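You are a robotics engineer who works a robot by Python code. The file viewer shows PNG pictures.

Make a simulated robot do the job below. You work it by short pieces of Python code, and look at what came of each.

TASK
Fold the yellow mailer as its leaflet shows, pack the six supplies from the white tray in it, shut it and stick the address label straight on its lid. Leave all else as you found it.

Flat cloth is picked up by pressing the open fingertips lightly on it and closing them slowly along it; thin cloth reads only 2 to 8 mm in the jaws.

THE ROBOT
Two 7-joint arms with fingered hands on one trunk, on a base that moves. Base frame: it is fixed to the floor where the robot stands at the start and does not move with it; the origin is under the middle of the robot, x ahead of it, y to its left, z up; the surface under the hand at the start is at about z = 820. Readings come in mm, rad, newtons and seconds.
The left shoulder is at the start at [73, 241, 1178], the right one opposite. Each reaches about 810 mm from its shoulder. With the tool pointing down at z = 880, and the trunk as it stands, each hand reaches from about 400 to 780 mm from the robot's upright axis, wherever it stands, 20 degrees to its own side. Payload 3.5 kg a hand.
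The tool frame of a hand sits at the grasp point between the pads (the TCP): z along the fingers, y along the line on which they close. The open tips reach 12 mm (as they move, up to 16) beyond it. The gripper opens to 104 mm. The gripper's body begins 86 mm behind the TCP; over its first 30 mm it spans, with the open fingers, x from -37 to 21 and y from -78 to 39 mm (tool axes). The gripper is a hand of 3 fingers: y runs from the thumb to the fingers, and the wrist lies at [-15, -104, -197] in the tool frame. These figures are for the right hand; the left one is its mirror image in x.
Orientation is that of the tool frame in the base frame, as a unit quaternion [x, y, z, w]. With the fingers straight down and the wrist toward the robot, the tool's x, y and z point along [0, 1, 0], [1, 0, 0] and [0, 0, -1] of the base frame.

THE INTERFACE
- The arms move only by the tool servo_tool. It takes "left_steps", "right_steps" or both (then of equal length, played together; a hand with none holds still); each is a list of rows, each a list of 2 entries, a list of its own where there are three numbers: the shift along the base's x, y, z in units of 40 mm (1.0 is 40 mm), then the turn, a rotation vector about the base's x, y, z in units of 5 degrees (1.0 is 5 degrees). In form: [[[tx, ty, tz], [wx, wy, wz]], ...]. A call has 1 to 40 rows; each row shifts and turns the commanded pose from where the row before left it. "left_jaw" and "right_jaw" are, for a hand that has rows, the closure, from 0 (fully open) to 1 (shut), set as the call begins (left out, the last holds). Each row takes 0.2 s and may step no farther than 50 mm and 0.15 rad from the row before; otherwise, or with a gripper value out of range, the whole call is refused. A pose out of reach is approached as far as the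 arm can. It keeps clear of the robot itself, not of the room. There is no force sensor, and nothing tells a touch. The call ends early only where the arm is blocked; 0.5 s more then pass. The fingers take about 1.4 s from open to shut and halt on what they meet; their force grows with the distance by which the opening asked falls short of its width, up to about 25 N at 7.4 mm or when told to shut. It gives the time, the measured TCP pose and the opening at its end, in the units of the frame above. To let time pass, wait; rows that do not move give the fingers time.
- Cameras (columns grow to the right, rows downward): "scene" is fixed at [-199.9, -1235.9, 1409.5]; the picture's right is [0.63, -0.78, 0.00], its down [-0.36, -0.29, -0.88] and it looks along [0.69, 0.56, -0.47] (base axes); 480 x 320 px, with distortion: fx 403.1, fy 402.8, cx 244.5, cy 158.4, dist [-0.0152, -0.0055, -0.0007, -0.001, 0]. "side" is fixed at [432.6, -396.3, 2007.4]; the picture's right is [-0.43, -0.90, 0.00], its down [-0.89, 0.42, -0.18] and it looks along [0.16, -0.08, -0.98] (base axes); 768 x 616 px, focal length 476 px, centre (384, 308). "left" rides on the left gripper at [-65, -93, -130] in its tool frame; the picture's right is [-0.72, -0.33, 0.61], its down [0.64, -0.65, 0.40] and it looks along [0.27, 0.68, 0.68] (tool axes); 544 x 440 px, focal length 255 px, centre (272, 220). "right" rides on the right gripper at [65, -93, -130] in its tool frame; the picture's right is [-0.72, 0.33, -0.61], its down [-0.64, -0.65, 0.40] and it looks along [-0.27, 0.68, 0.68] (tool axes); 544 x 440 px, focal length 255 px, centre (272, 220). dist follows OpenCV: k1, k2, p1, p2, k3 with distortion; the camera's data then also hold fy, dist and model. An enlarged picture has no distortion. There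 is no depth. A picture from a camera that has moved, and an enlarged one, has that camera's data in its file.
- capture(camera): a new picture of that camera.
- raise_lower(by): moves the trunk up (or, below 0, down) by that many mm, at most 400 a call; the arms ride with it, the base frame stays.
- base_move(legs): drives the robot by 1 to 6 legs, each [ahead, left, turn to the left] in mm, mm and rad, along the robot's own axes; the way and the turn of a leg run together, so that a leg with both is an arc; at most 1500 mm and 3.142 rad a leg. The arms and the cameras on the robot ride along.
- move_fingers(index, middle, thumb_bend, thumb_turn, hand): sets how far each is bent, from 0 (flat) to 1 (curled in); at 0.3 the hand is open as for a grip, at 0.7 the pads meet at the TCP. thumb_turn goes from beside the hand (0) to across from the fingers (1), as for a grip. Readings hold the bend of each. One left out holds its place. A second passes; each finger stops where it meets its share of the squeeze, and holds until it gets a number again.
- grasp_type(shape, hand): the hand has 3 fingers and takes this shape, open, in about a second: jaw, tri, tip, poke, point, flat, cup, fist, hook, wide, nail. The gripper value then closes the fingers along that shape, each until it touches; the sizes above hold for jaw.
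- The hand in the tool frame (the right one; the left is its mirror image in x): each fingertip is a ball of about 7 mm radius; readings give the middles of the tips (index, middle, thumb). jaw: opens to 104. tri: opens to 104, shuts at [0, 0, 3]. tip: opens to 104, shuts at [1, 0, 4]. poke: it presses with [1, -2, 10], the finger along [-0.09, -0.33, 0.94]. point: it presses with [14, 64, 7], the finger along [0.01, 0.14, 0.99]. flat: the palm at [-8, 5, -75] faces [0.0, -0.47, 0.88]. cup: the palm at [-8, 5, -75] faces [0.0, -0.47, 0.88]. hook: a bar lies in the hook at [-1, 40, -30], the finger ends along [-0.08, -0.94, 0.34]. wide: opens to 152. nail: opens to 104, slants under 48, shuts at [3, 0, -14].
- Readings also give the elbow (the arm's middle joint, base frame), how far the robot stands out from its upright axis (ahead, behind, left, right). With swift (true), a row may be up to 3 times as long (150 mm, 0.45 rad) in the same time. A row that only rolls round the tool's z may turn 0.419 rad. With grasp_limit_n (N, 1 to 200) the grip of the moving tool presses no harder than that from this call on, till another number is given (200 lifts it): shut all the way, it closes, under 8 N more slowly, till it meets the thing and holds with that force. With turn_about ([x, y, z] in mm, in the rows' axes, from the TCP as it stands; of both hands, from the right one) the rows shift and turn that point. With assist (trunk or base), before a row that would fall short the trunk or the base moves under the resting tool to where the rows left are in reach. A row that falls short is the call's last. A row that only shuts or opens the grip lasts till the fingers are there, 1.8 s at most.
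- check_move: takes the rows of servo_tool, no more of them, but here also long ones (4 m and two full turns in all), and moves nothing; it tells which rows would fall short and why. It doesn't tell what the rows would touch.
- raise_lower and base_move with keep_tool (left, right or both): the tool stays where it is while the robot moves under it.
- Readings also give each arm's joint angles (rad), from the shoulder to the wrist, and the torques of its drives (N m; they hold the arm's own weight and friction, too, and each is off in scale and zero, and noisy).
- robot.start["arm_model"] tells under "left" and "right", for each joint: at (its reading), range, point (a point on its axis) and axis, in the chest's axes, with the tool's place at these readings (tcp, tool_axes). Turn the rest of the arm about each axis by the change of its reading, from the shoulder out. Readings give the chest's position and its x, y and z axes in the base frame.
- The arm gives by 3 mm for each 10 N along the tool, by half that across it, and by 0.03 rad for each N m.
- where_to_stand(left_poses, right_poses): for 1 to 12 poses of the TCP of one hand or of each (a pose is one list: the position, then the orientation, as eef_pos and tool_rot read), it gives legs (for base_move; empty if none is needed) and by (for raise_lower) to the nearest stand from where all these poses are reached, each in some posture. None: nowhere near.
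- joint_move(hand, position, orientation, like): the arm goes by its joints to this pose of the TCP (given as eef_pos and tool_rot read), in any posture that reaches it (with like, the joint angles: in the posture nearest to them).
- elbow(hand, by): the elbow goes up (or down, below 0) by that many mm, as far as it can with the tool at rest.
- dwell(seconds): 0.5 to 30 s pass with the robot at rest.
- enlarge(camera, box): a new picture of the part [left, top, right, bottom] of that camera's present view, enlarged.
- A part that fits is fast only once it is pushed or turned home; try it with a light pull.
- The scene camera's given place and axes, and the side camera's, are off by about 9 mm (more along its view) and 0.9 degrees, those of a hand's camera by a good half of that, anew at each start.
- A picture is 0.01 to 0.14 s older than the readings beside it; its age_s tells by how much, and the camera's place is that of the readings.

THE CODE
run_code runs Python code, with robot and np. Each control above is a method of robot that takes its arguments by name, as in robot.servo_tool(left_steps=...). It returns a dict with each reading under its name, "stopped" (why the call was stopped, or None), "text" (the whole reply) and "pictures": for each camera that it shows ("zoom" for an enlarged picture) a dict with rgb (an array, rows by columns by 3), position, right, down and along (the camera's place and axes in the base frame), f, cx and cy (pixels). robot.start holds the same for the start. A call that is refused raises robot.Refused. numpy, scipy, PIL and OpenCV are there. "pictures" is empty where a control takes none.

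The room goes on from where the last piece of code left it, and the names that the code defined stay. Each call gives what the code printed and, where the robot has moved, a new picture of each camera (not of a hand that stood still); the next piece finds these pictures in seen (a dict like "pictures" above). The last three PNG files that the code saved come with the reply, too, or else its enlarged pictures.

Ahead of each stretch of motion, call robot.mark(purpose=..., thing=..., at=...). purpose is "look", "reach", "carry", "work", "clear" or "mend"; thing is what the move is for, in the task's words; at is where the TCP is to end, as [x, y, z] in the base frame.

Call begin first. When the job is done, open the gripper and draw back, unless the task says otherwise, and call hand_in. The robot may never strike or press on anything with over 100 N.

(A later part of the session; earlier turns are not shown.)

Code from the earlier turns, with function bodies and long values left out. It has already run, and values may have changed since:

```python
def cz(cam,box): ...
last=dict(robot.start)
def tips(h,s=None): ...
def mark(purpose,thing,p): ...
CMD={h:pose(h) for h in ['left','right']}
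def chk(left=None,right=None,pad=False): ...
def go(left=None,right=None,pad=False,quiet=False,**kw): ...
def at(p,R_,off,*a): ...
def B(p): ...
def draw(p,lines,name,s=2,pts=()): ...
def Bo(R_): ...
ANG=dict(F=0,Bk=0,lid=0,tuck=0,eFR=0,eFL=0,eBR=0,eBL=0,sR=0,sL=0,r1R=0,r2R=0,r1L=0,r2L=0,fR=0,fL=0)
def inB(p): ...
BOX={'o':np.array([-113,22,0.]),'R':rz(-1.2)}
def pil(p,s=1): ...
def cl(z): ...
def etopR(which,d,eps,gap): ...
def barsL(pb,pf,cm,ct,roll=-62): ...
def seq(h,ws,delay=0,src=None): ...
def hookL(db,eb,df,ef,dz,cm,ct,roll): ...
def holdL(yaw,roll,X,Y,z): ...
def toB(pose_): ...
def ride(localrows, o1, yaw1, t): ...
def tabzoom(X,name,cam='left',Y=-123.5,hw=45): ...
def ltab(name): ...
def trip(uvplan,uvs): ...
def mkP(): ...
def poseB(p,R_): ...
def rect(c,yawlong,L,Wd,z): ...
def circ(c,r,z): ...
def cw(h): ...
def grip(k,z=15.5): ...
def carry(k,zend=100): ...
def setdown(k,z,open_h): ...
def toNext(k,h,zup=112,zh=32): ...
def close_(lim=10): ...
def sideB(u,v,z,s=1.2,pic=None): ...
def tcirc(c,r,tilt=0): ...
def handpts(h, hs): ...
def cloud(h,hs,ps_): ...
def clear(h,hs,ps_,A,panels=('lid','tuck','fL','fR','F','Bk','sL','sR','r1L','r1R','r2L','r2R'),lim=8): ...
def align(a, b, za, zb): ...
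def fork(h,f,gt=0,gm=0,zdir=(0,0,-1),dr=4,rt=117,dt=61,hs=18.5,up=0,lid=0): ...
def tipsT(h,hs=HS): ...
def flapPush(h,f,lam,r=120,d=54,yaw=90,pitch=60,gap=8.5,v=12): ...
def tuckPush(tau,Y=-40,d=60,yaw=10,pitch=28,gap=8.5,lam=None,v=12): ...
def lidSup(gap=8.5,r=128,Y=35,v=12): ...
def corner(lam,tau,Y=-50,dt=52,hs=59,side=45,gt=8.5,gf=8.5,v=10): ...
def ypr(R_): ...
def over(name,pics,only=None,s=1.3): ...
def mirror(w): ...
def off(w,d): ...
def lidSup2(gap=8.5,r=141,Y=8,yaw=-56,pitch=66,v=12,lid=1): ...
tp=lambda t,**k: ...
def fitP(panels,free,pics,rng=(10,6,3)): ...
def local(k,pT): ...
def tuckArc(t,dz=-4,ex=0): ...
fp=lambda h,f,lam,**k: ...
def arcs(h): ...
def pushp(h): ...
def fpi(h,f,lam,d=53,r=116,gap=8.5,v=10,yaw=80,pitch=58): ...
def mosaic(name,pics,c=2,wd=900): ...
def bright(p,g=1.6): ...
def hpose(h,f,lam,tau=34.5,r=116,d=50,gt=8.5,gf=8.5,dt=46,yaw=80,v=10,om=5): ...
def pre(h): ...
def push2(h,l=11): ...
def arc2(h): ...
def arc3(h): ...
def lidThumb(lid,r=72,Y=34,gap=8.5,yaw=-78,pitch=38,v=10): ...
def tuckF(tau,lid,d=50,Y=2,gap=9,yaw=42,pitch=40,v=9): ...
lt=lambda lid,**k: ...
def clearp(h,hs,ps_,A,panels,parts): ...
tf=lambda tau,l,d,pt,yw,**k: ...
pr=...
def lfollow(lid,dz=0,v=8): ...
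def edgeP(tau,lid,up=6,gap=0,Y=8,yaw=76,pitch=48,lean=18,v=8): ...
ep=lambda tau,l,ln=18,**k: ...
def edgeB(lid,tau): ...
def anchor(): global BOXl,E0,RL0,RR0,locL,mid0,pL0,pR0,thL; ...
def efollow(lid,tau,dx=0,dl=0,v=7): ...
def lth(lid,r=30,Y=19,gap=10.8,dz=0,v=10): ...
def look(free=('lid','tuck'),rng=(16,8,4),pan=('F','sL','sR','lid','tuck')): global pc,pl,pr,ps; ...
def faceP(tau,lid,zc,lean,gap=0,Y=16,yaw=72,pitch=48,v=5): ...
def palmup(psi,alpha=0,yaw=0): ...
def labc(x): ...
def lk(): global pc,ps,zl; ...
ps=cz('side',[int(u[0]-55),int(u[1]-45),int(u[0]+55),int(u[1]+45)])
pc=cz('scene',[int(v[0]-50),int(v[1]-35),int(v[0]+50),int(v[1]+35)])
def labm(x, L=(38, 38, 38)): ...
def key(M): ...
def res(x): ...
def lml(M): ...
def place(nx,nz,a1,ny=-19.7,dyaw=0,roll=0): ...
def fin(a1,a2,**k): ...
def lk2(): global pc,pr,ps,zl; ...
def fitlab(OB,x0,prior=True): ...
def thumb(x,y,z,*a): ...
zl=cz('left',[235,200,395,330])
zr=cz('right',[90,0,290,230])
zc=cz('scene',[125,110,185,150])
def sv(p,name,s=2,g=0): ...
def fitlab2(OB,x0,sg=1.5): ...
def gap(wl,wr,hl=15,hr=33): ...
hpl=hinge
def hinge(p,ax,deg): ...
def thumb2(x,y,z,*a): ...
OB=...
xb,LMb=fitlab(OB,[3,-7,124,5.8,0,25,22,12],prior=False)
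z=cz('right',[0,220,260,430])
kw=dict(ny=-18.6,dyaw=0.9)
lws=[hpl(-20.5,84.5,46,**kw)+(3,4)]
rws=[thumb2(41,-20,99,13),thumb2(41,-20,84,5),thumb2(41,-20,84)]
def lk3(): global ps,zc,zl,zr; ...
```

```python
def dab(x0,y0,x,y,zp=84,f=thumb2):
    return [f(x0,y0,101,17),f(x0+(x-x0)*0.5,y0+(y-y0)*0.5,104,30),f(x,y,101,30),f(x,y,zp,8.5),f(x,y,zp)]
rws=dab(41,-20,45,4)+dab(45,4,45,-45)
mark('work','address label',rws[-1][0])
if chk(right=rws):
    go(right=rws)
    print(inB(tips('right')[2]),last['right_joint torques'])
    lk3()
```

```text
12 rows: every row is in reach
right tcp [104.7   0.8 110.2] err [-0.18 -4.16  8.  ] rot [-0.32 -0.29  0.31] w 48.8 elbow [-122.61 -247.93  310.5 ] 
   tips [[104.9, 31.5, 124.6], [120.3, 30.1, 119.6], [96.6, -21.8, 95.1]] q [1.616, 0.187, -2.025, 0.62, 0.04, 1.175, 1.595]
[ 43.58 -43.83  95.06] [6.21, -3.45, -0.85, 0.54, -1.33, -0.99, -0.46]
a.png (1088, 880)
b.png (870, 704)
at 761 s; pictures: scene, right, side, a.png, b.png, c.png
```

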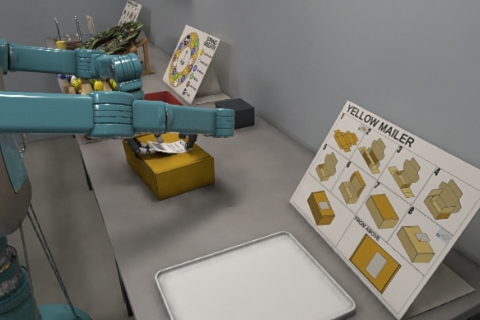

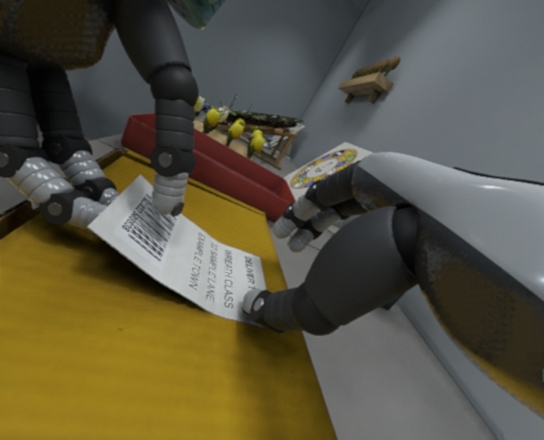

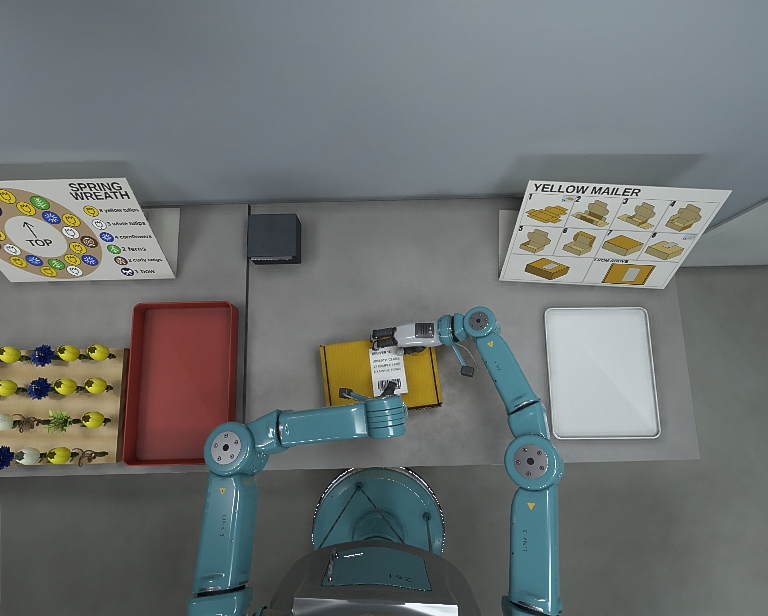

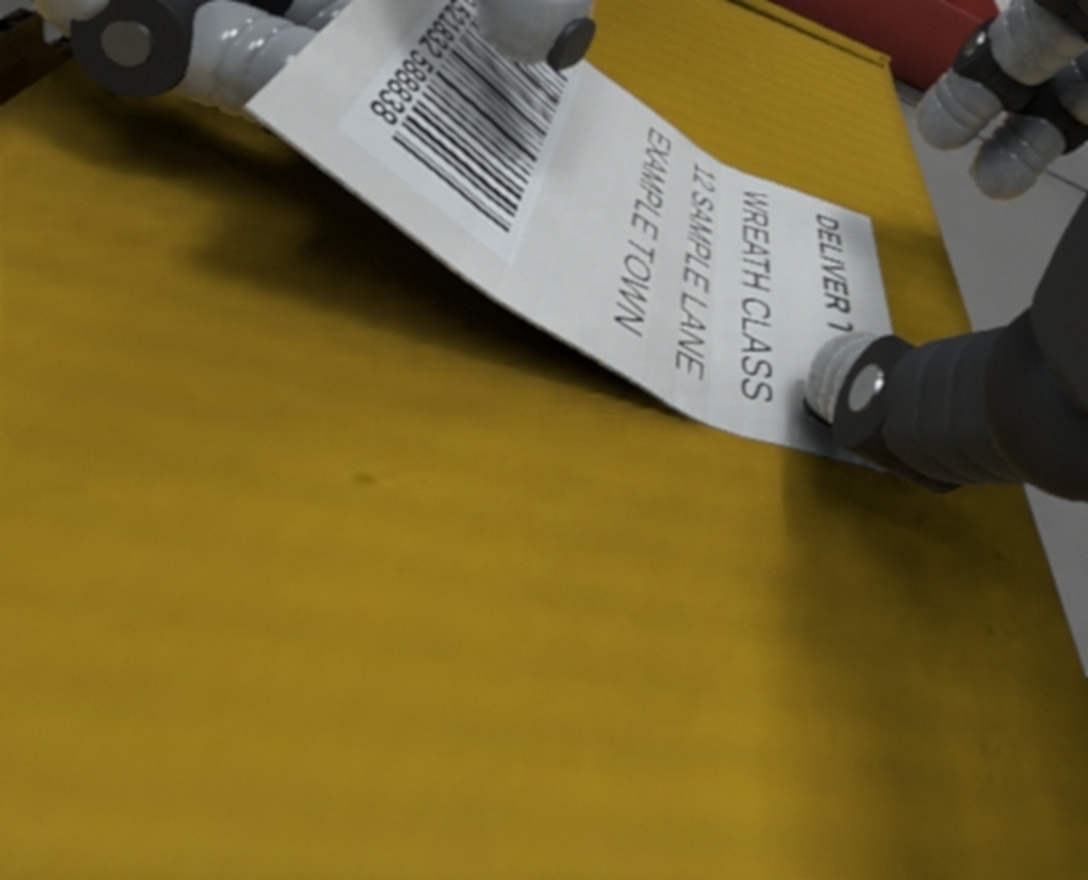

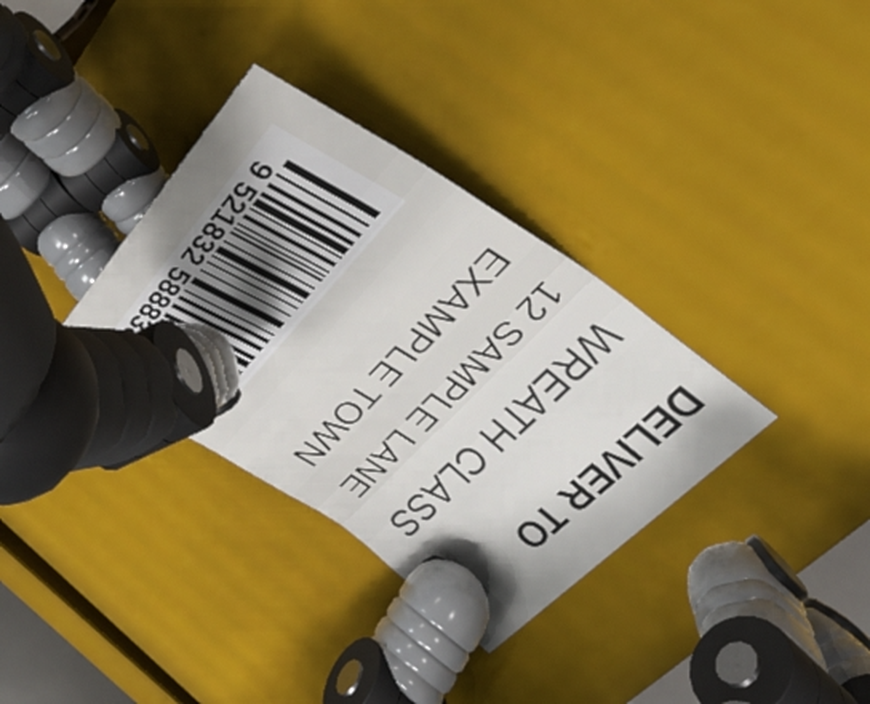

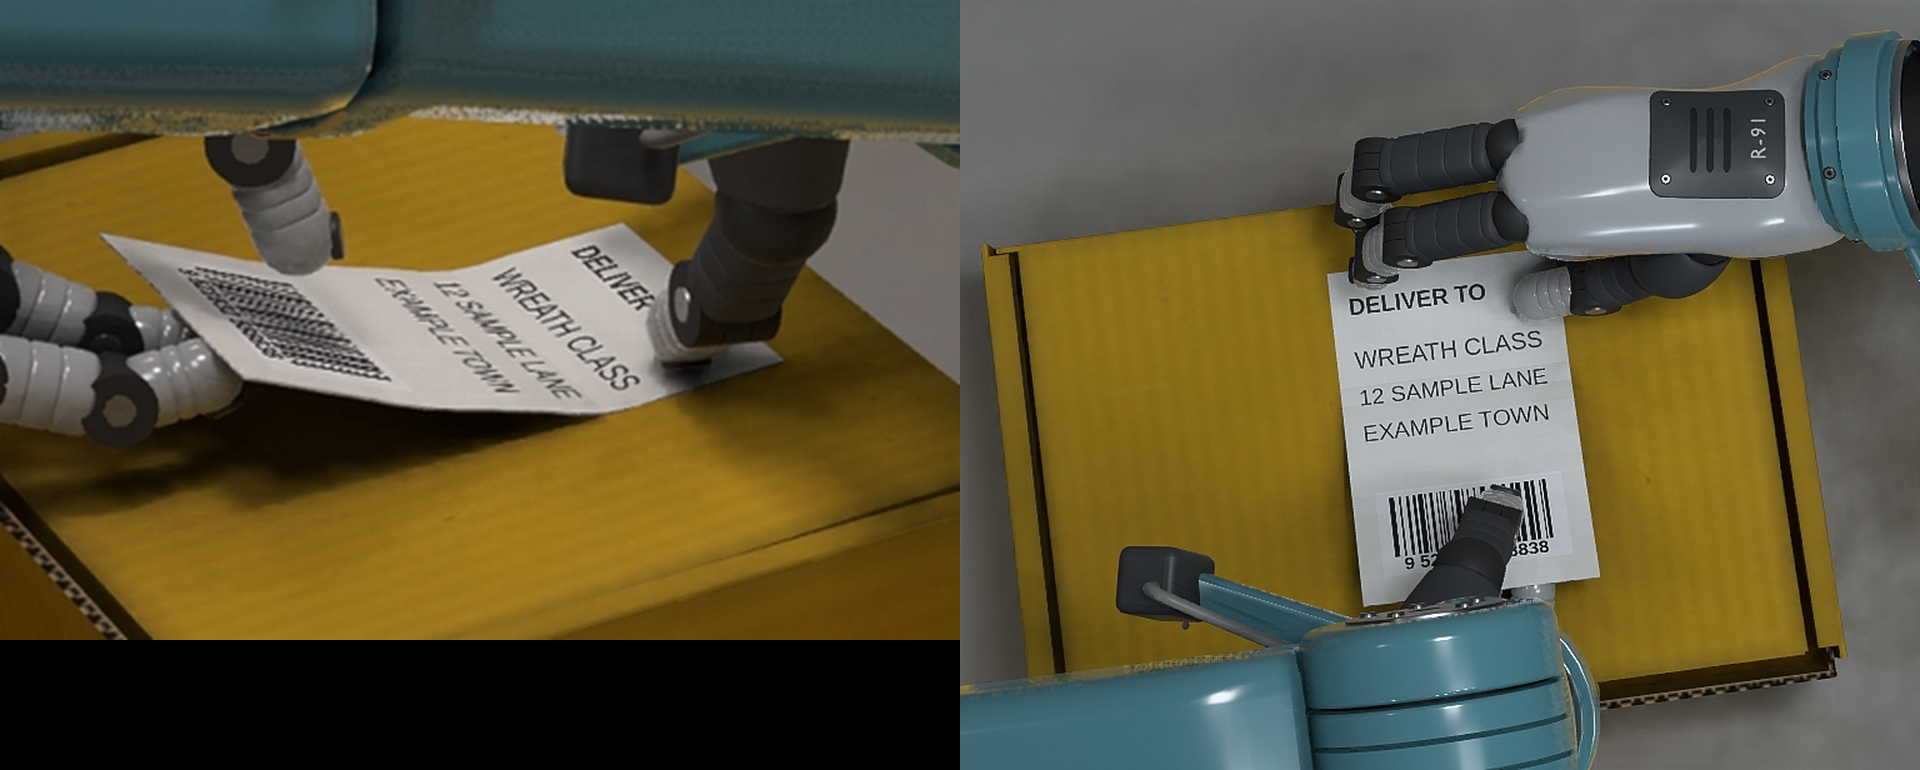

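```python
p,R_=CMD['left']; d=Bo(np.eye(3))
lws=[(p+d@[-18,0,0],R_,6)]
mark('clear','address label',lws[-1][0])
go(left=lws)
print(last['left_fingertips'])
lk3()
```

```text
left tcp [ -5.64  -7.72 115.4 ] err [-0.72 -0.77  0.12] rot [-0.13 -0.14  0.14] w 16.2 elbow [-90.98 285.97 284.7 ] 
   tips [[-14.0, -3.4, 102.1], [-15.6, -19.3, 104.7], [7.1, -8.4, 124.7]] q [1.47, 0.168, -1.356, 1.681, -1.85, 1.625, 1.417]
[[-5.1, 15.0, 3.9], [11.1, 14.5, 3.6], [0.5, -15.7, 1.3]]
a.png (1088, 880)
b.png (870, 704)
at 762 s; pictures: scene, right, left, side, a.png, b.png, c.png
```

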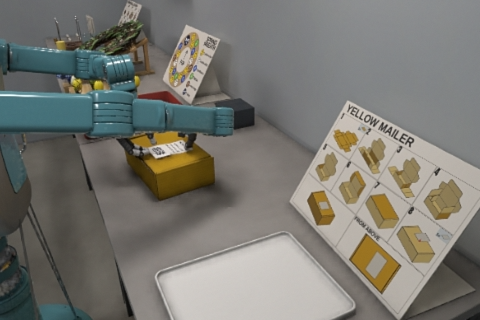

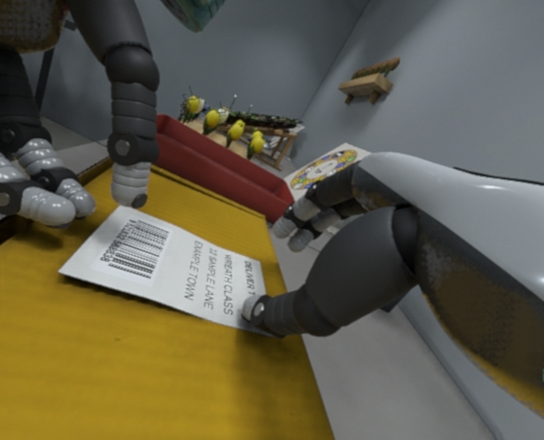

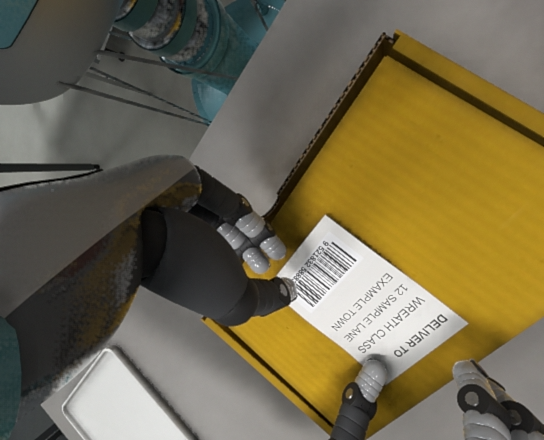

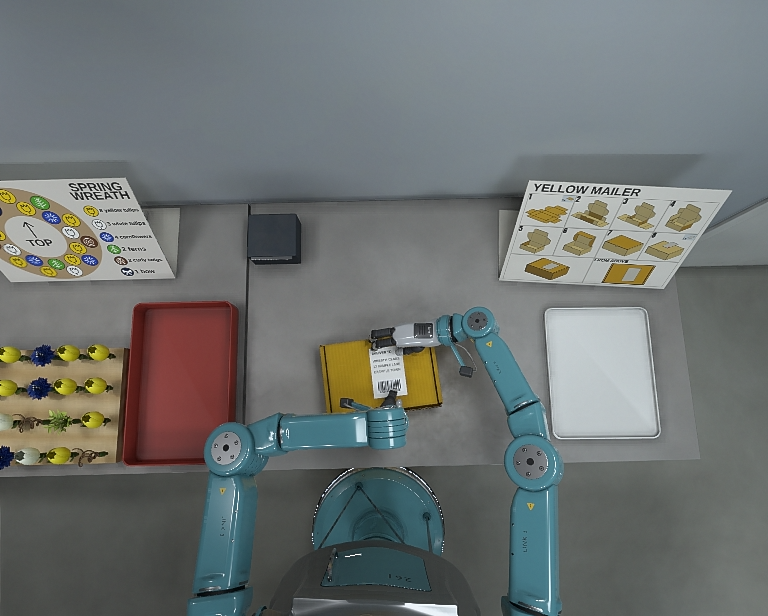

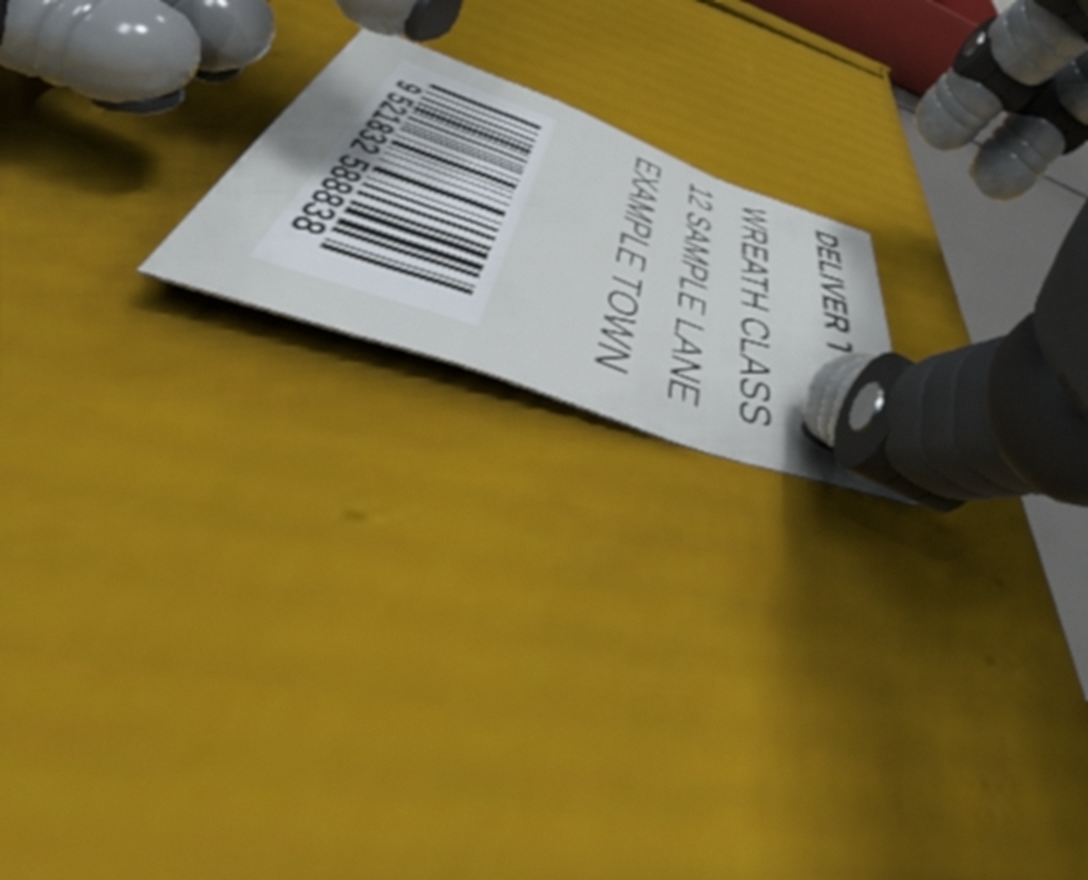

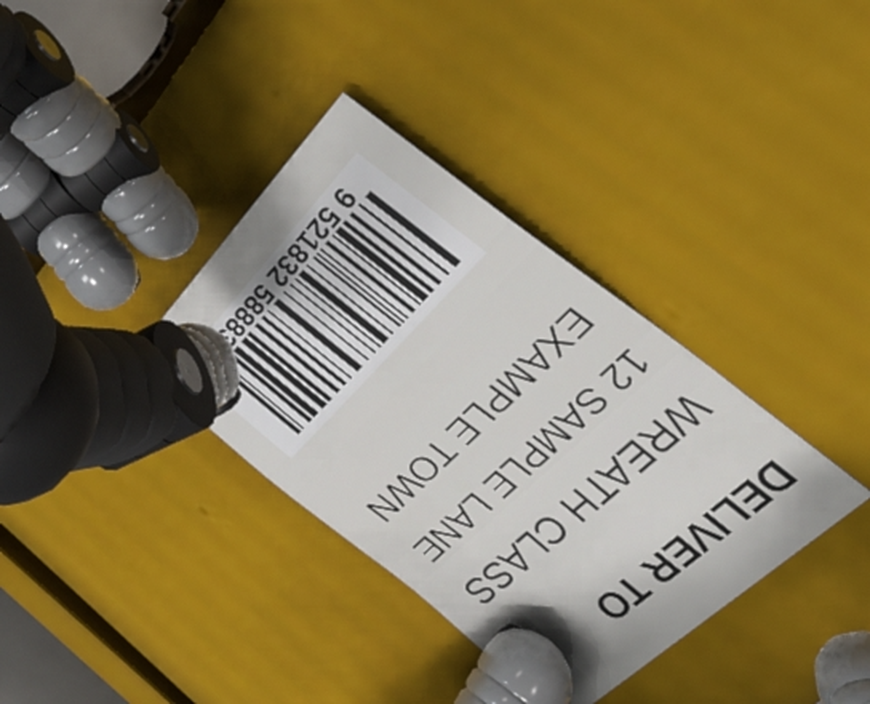

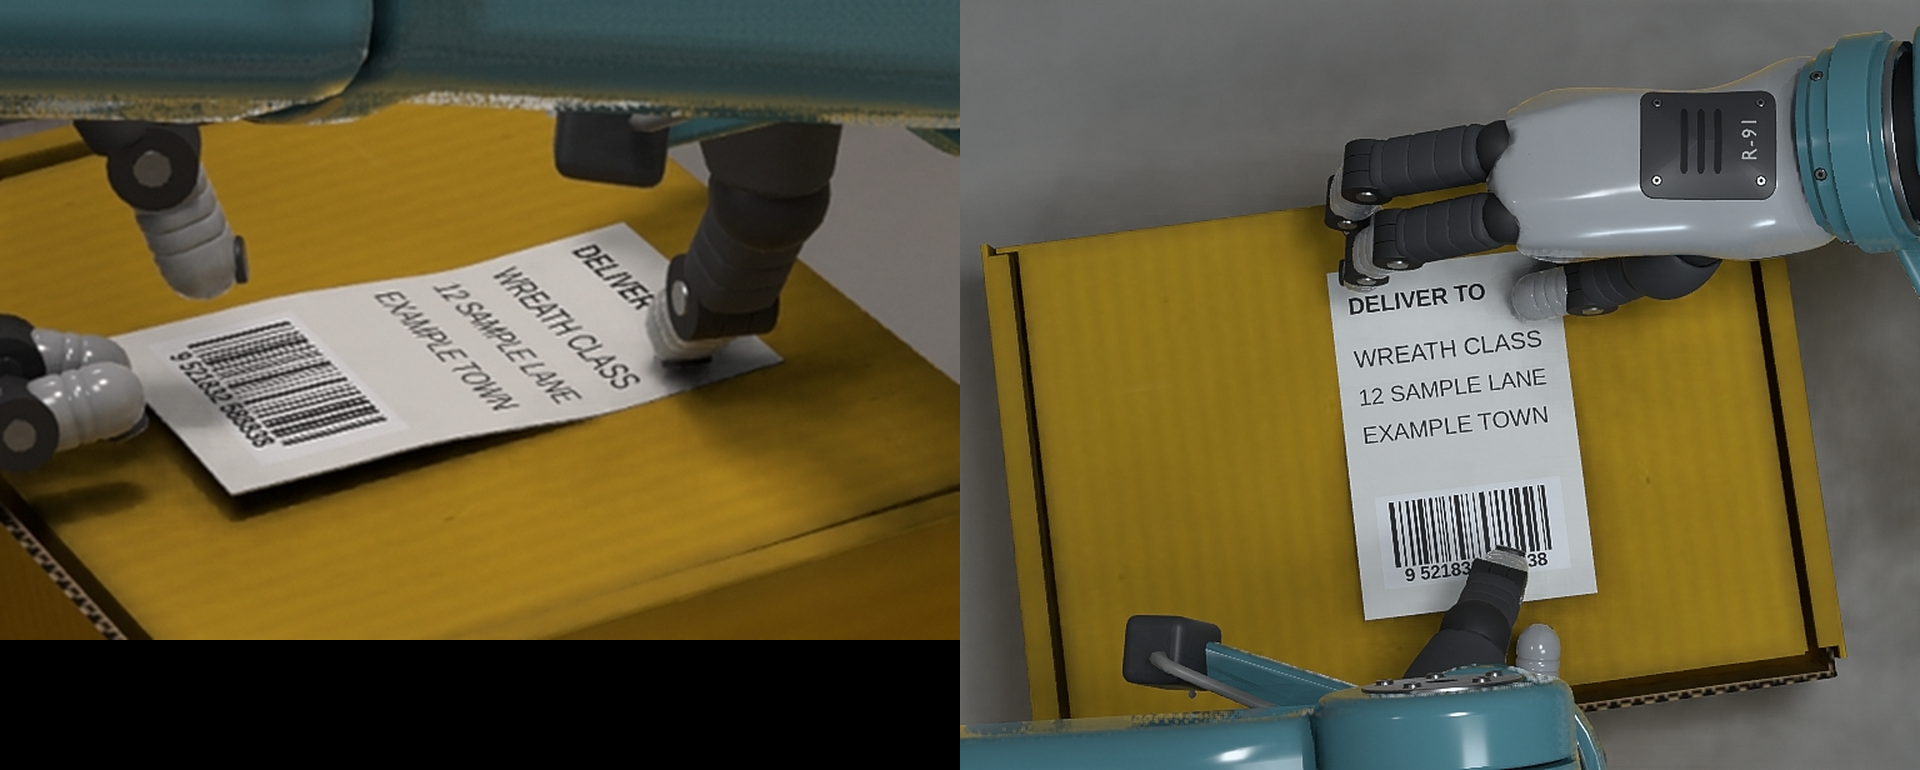

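```python
P={n:sideB(*uv,85.7,s=1.25) for n,uv in {'FR':(886,657),'BL':(22,246),'lidFR':(848,652),'lidBL':(58,254),'lfl':(367,274)}.items()}
print(P, sideB(405,620,90,s=1.25),sideB(638,593,90,s=1.25))
BOX['o']=B([(P['FR'][0]+83.7+P['BL'][0]-86.5)/2,(P['FR'][1]+131.8+P['BL'][1]-130.8)/2,0]); print(BOX['o'])
RH=Bo(palmup(15,62,0))
FT=np.array([3,14.5,4.])
def hold(z,*a): return at(B([-42,104,z]),RH,FT,*a)
print(clear('left',15,hold(95),ANG,lim=20))
path=[(22,-47),(22,8),(0,8),(0,-47),(-22,-47),(-22,8),(-46,8),(-46,-47)]
print([gap(hold(94),thumb2(x,y,95)) for x,y in path])
p,R_=CMD['left']
lws=[(p+d@[0,25,14],R_,25),hold(112,30),hold(99,13),hold(86,6.5)]
print([clear('left',15,w,ANG,lim=20) for w in lws]); chk(left=lws)
chk(right=[thumb2(x,y,86.5,12) for x,y in path])
```

```text
{'FR': array([ -83.5, -128.2,   85.7]), 'BL': array([ 84.7, 136.1,  85.7]), 'lidFR': array([ -80.4, -116.2,   85.7]), 'lidBL': array([ 80.5, 124.5,  85.7]), 'lfl': array([61. , 23.8, 85.7])} [-52.1  25.   90. ] [-53.1 -51.   90. ]
[47.52 21.78  0.  ]
['lid/idx1.0 1', 'tuck/idx1.3 13', 'fL/idx1.0 4', 'F/idx1.7 16', 'sL/idx1.0 9', 'r1L/idx1.0 3', 'r2L/idx1.0 3']
[(96, 'idx1.0', 'thm1.0'), (53, 'idx0.0', 'thm0.7'), (38, 'idx0.5', 'thm1.0'), (86, 'idx1.0', 'thm1.0'), (81, 'idx1.0', 'thm1.0'), (28, 'idx1.0', 'thm1.2'), (28, 'idx1.0', 'thm1.3'), (78, 'idx0.0', 'mid0.0')]
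[[], ['lid/idx1.0 18', 'r1L/idx1.0 18', 'r2L/idx1.0 18'], ['lid/idx1.0 5', 'tuck/idx1.2 16', 'fL/idx1.0 7', 'F/idx1.7 20', 'sL/idx1.0 11', 'r1L/idx1.0 6', 'r2L/idx1.0 7'], ['lid/idx1.0 -8', 'tuck/idx1.5 6', 'fL/idx1.0 -4', 'F/idx1.8 9', 'sL/idx1.3 5', 'r1L/idx1.3 -0', 'r2L/idx1.2 -1']]
9 rows: every row is in reach
29 rows: every row is in reach
at 762 s; pictures: scene, side
```

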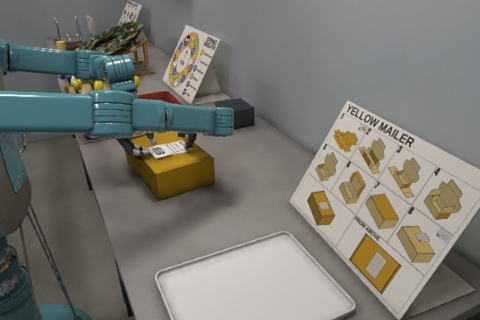

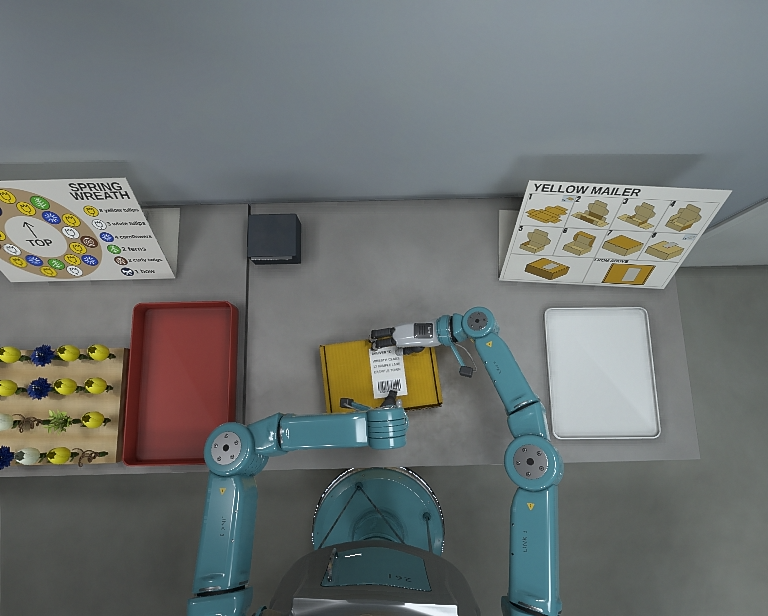

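```python
def hold(z,*a): return at(B([-40,101,z]),RH,FT,*a)
lws=[(p+d@[0,25,14],R_,25),hold(112,30),hold(99,13),hold(86.5,6.5)]
mark('reach','yellow mailer',lws[-1][0])
go(left=lws)
print(inB(tips('left')))
path=[(24,-46),(24,9),(2,9),(2,-46)]
rws=[thumb2(x,y,86,12) for x,y in path]
mark('work','address label',rws[-1][0])
go(right=rws)
print(inB(tips('right')[2]),last['right_joint torques'])
lk3()
```

```text
left tcp [  6.82 121.44  98.6 ] err [-1.59 -1.84  2.57] rot [ 0.16 -0.26 -0.04] w 16.2 elbow [-122.74  403.39  271.2 ] 
   tips [[-1.3, 126.1, 89.5], [-4.4, 108.6, 91.2], [21.2, 122.0, 105.0]] q [1.365, 0.565, -1.218, 1.775, -1.621, 1.621, 1.182]
[[-37.99 108.72  89.48]
 [-42.9   91.64  91.17]
 [-16.05 102.42 105.04]]
right tcp [ 58.62   4.92 110.8 ] err [-2.33  0.96  6.6 ] rot [ 0.31 -0.31  0.3 ] w 50.1 elbow [-138.65 -305.72  333.9 ] 
   tips [[58.8, 35.4, 125.5], [74.2, 34.1, 120.5], [50.8, -19.3, 94.2]] q [1.693, 0.387, -2.044, 1.094, 0.051, 0.916, 1.56]
[ -0.91 -41.2   94.21] [8.03, 2.5, -0.58, -1.45, -1.59, -0.71, -0.4]
a.png (1088, 880)
b.png (870, 704)
at 768 s; pictures: scene, right, left, side, a.png, b.png, c.png
```

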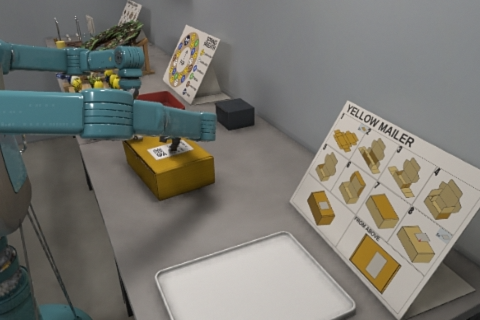

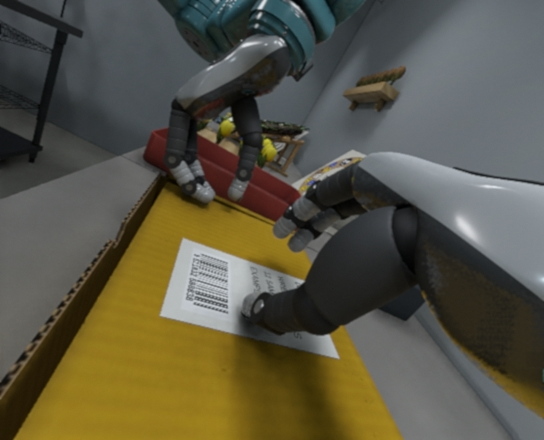

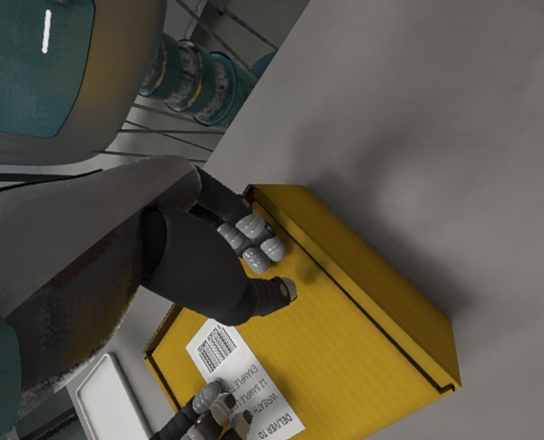

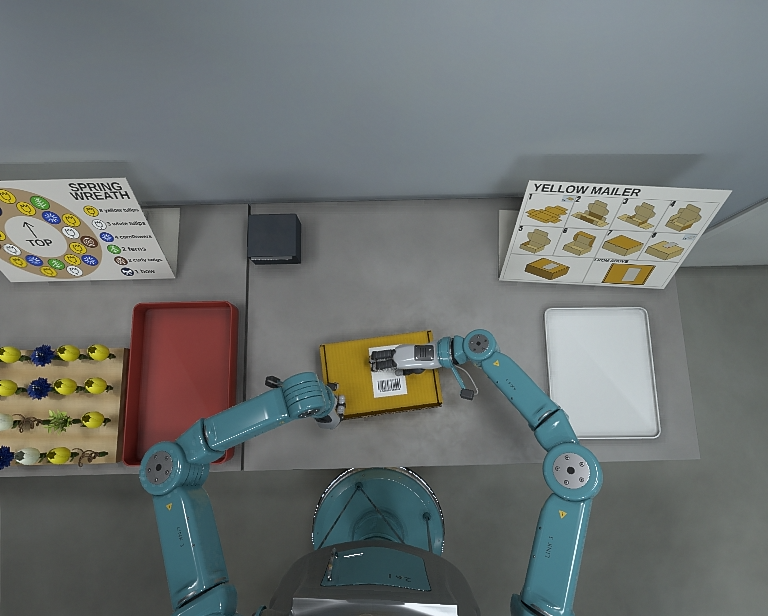

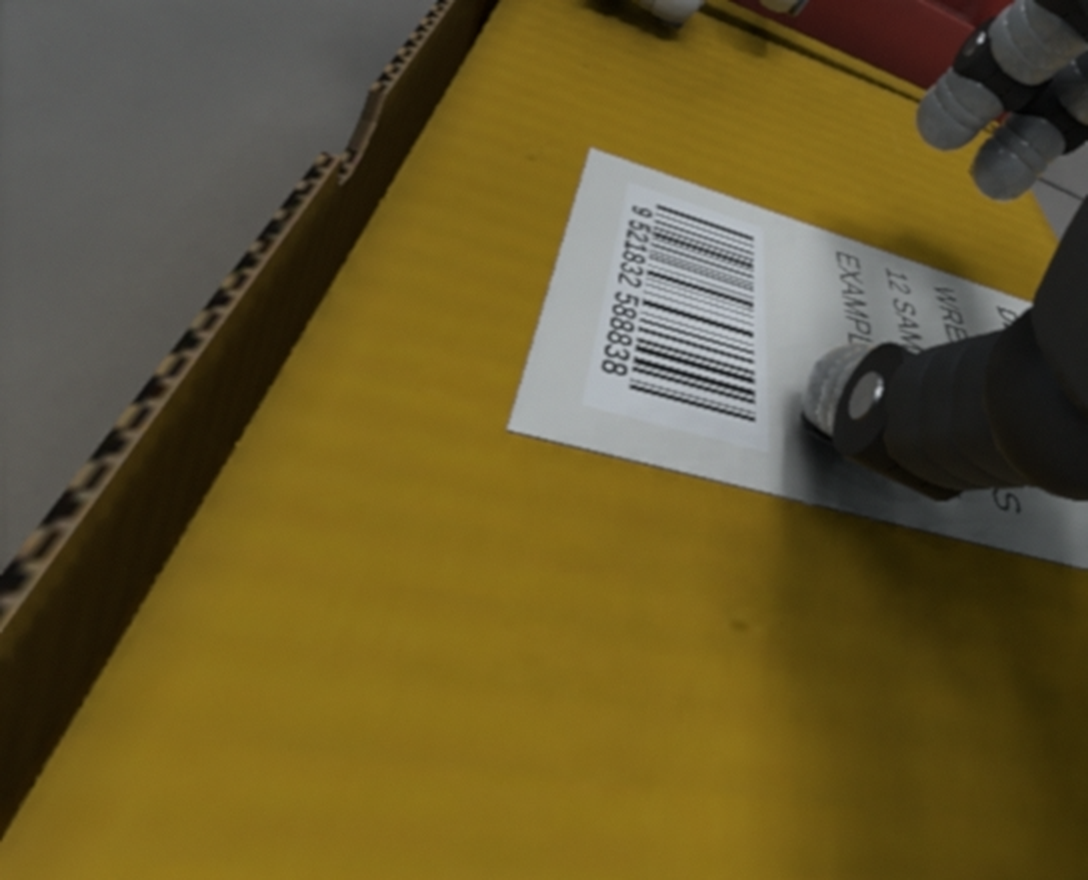

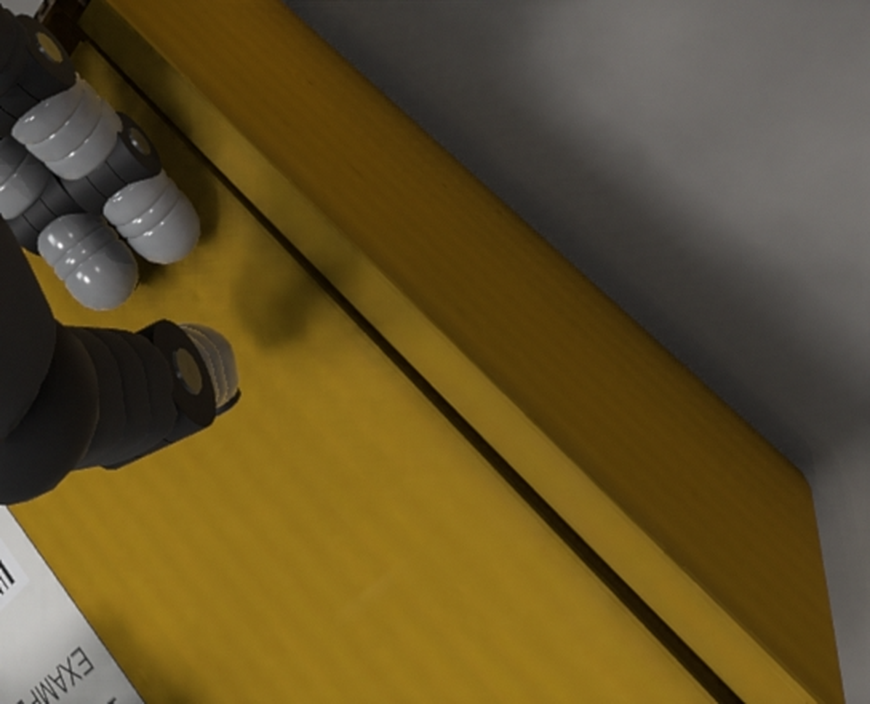

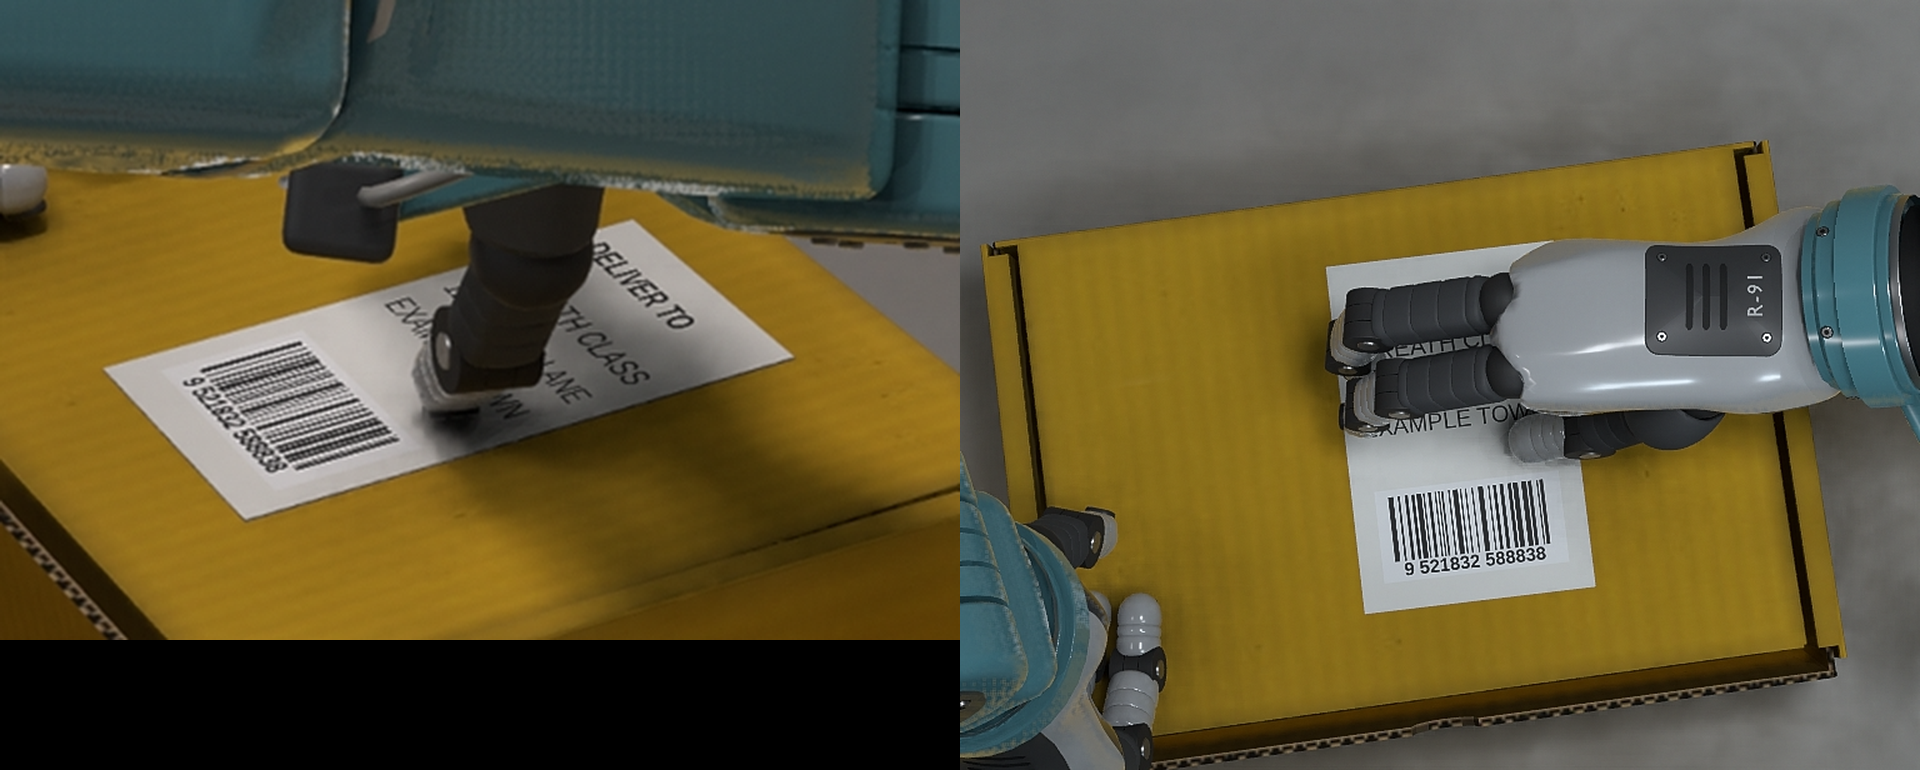

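```python
rws=[thumb2(-20,-47,85.5,12),thumb2(-20,11,85.5,12),thumb2(-41,11,84.5,12),thumb2(-41,-50,84.5,12)]
mark('work','address label',rws[-1][0])
go(right=rws)
print(inB(tips('right')[2]),last['right_joint torques'],inB(tips('left')))
lk3()
```

```text
right tcp [ 17.73  -3.53 109.2 ] err [-0.84  0.83  6.5 ] rot [ 0.27 -0.18  0.22] w 51.9 elbow [-153.11 -345.53  339.2 ] 
   tips [[18.0, 27.0, 123.9], [33.4, 25.6, 118.9], [9.8, -27.8, 92.6]] q [1.721, 0.527, -2.047, 1.372, 0.016, 0.773, 1.548]
[-42.51 -45.47  92.65] [7.43, 2.81, -1.05, -1.3, -1.73, -0.83, -0.46] [[-40.27 109.18  90.74]
 [-41.76  92.31  95.2 ]
 [-14.92 103.15 109.05]]
a.png (1088, 880)
b.png (870, 704)
at 772 s; pictures: scene, right, side, a.png, b.png, c.png
```

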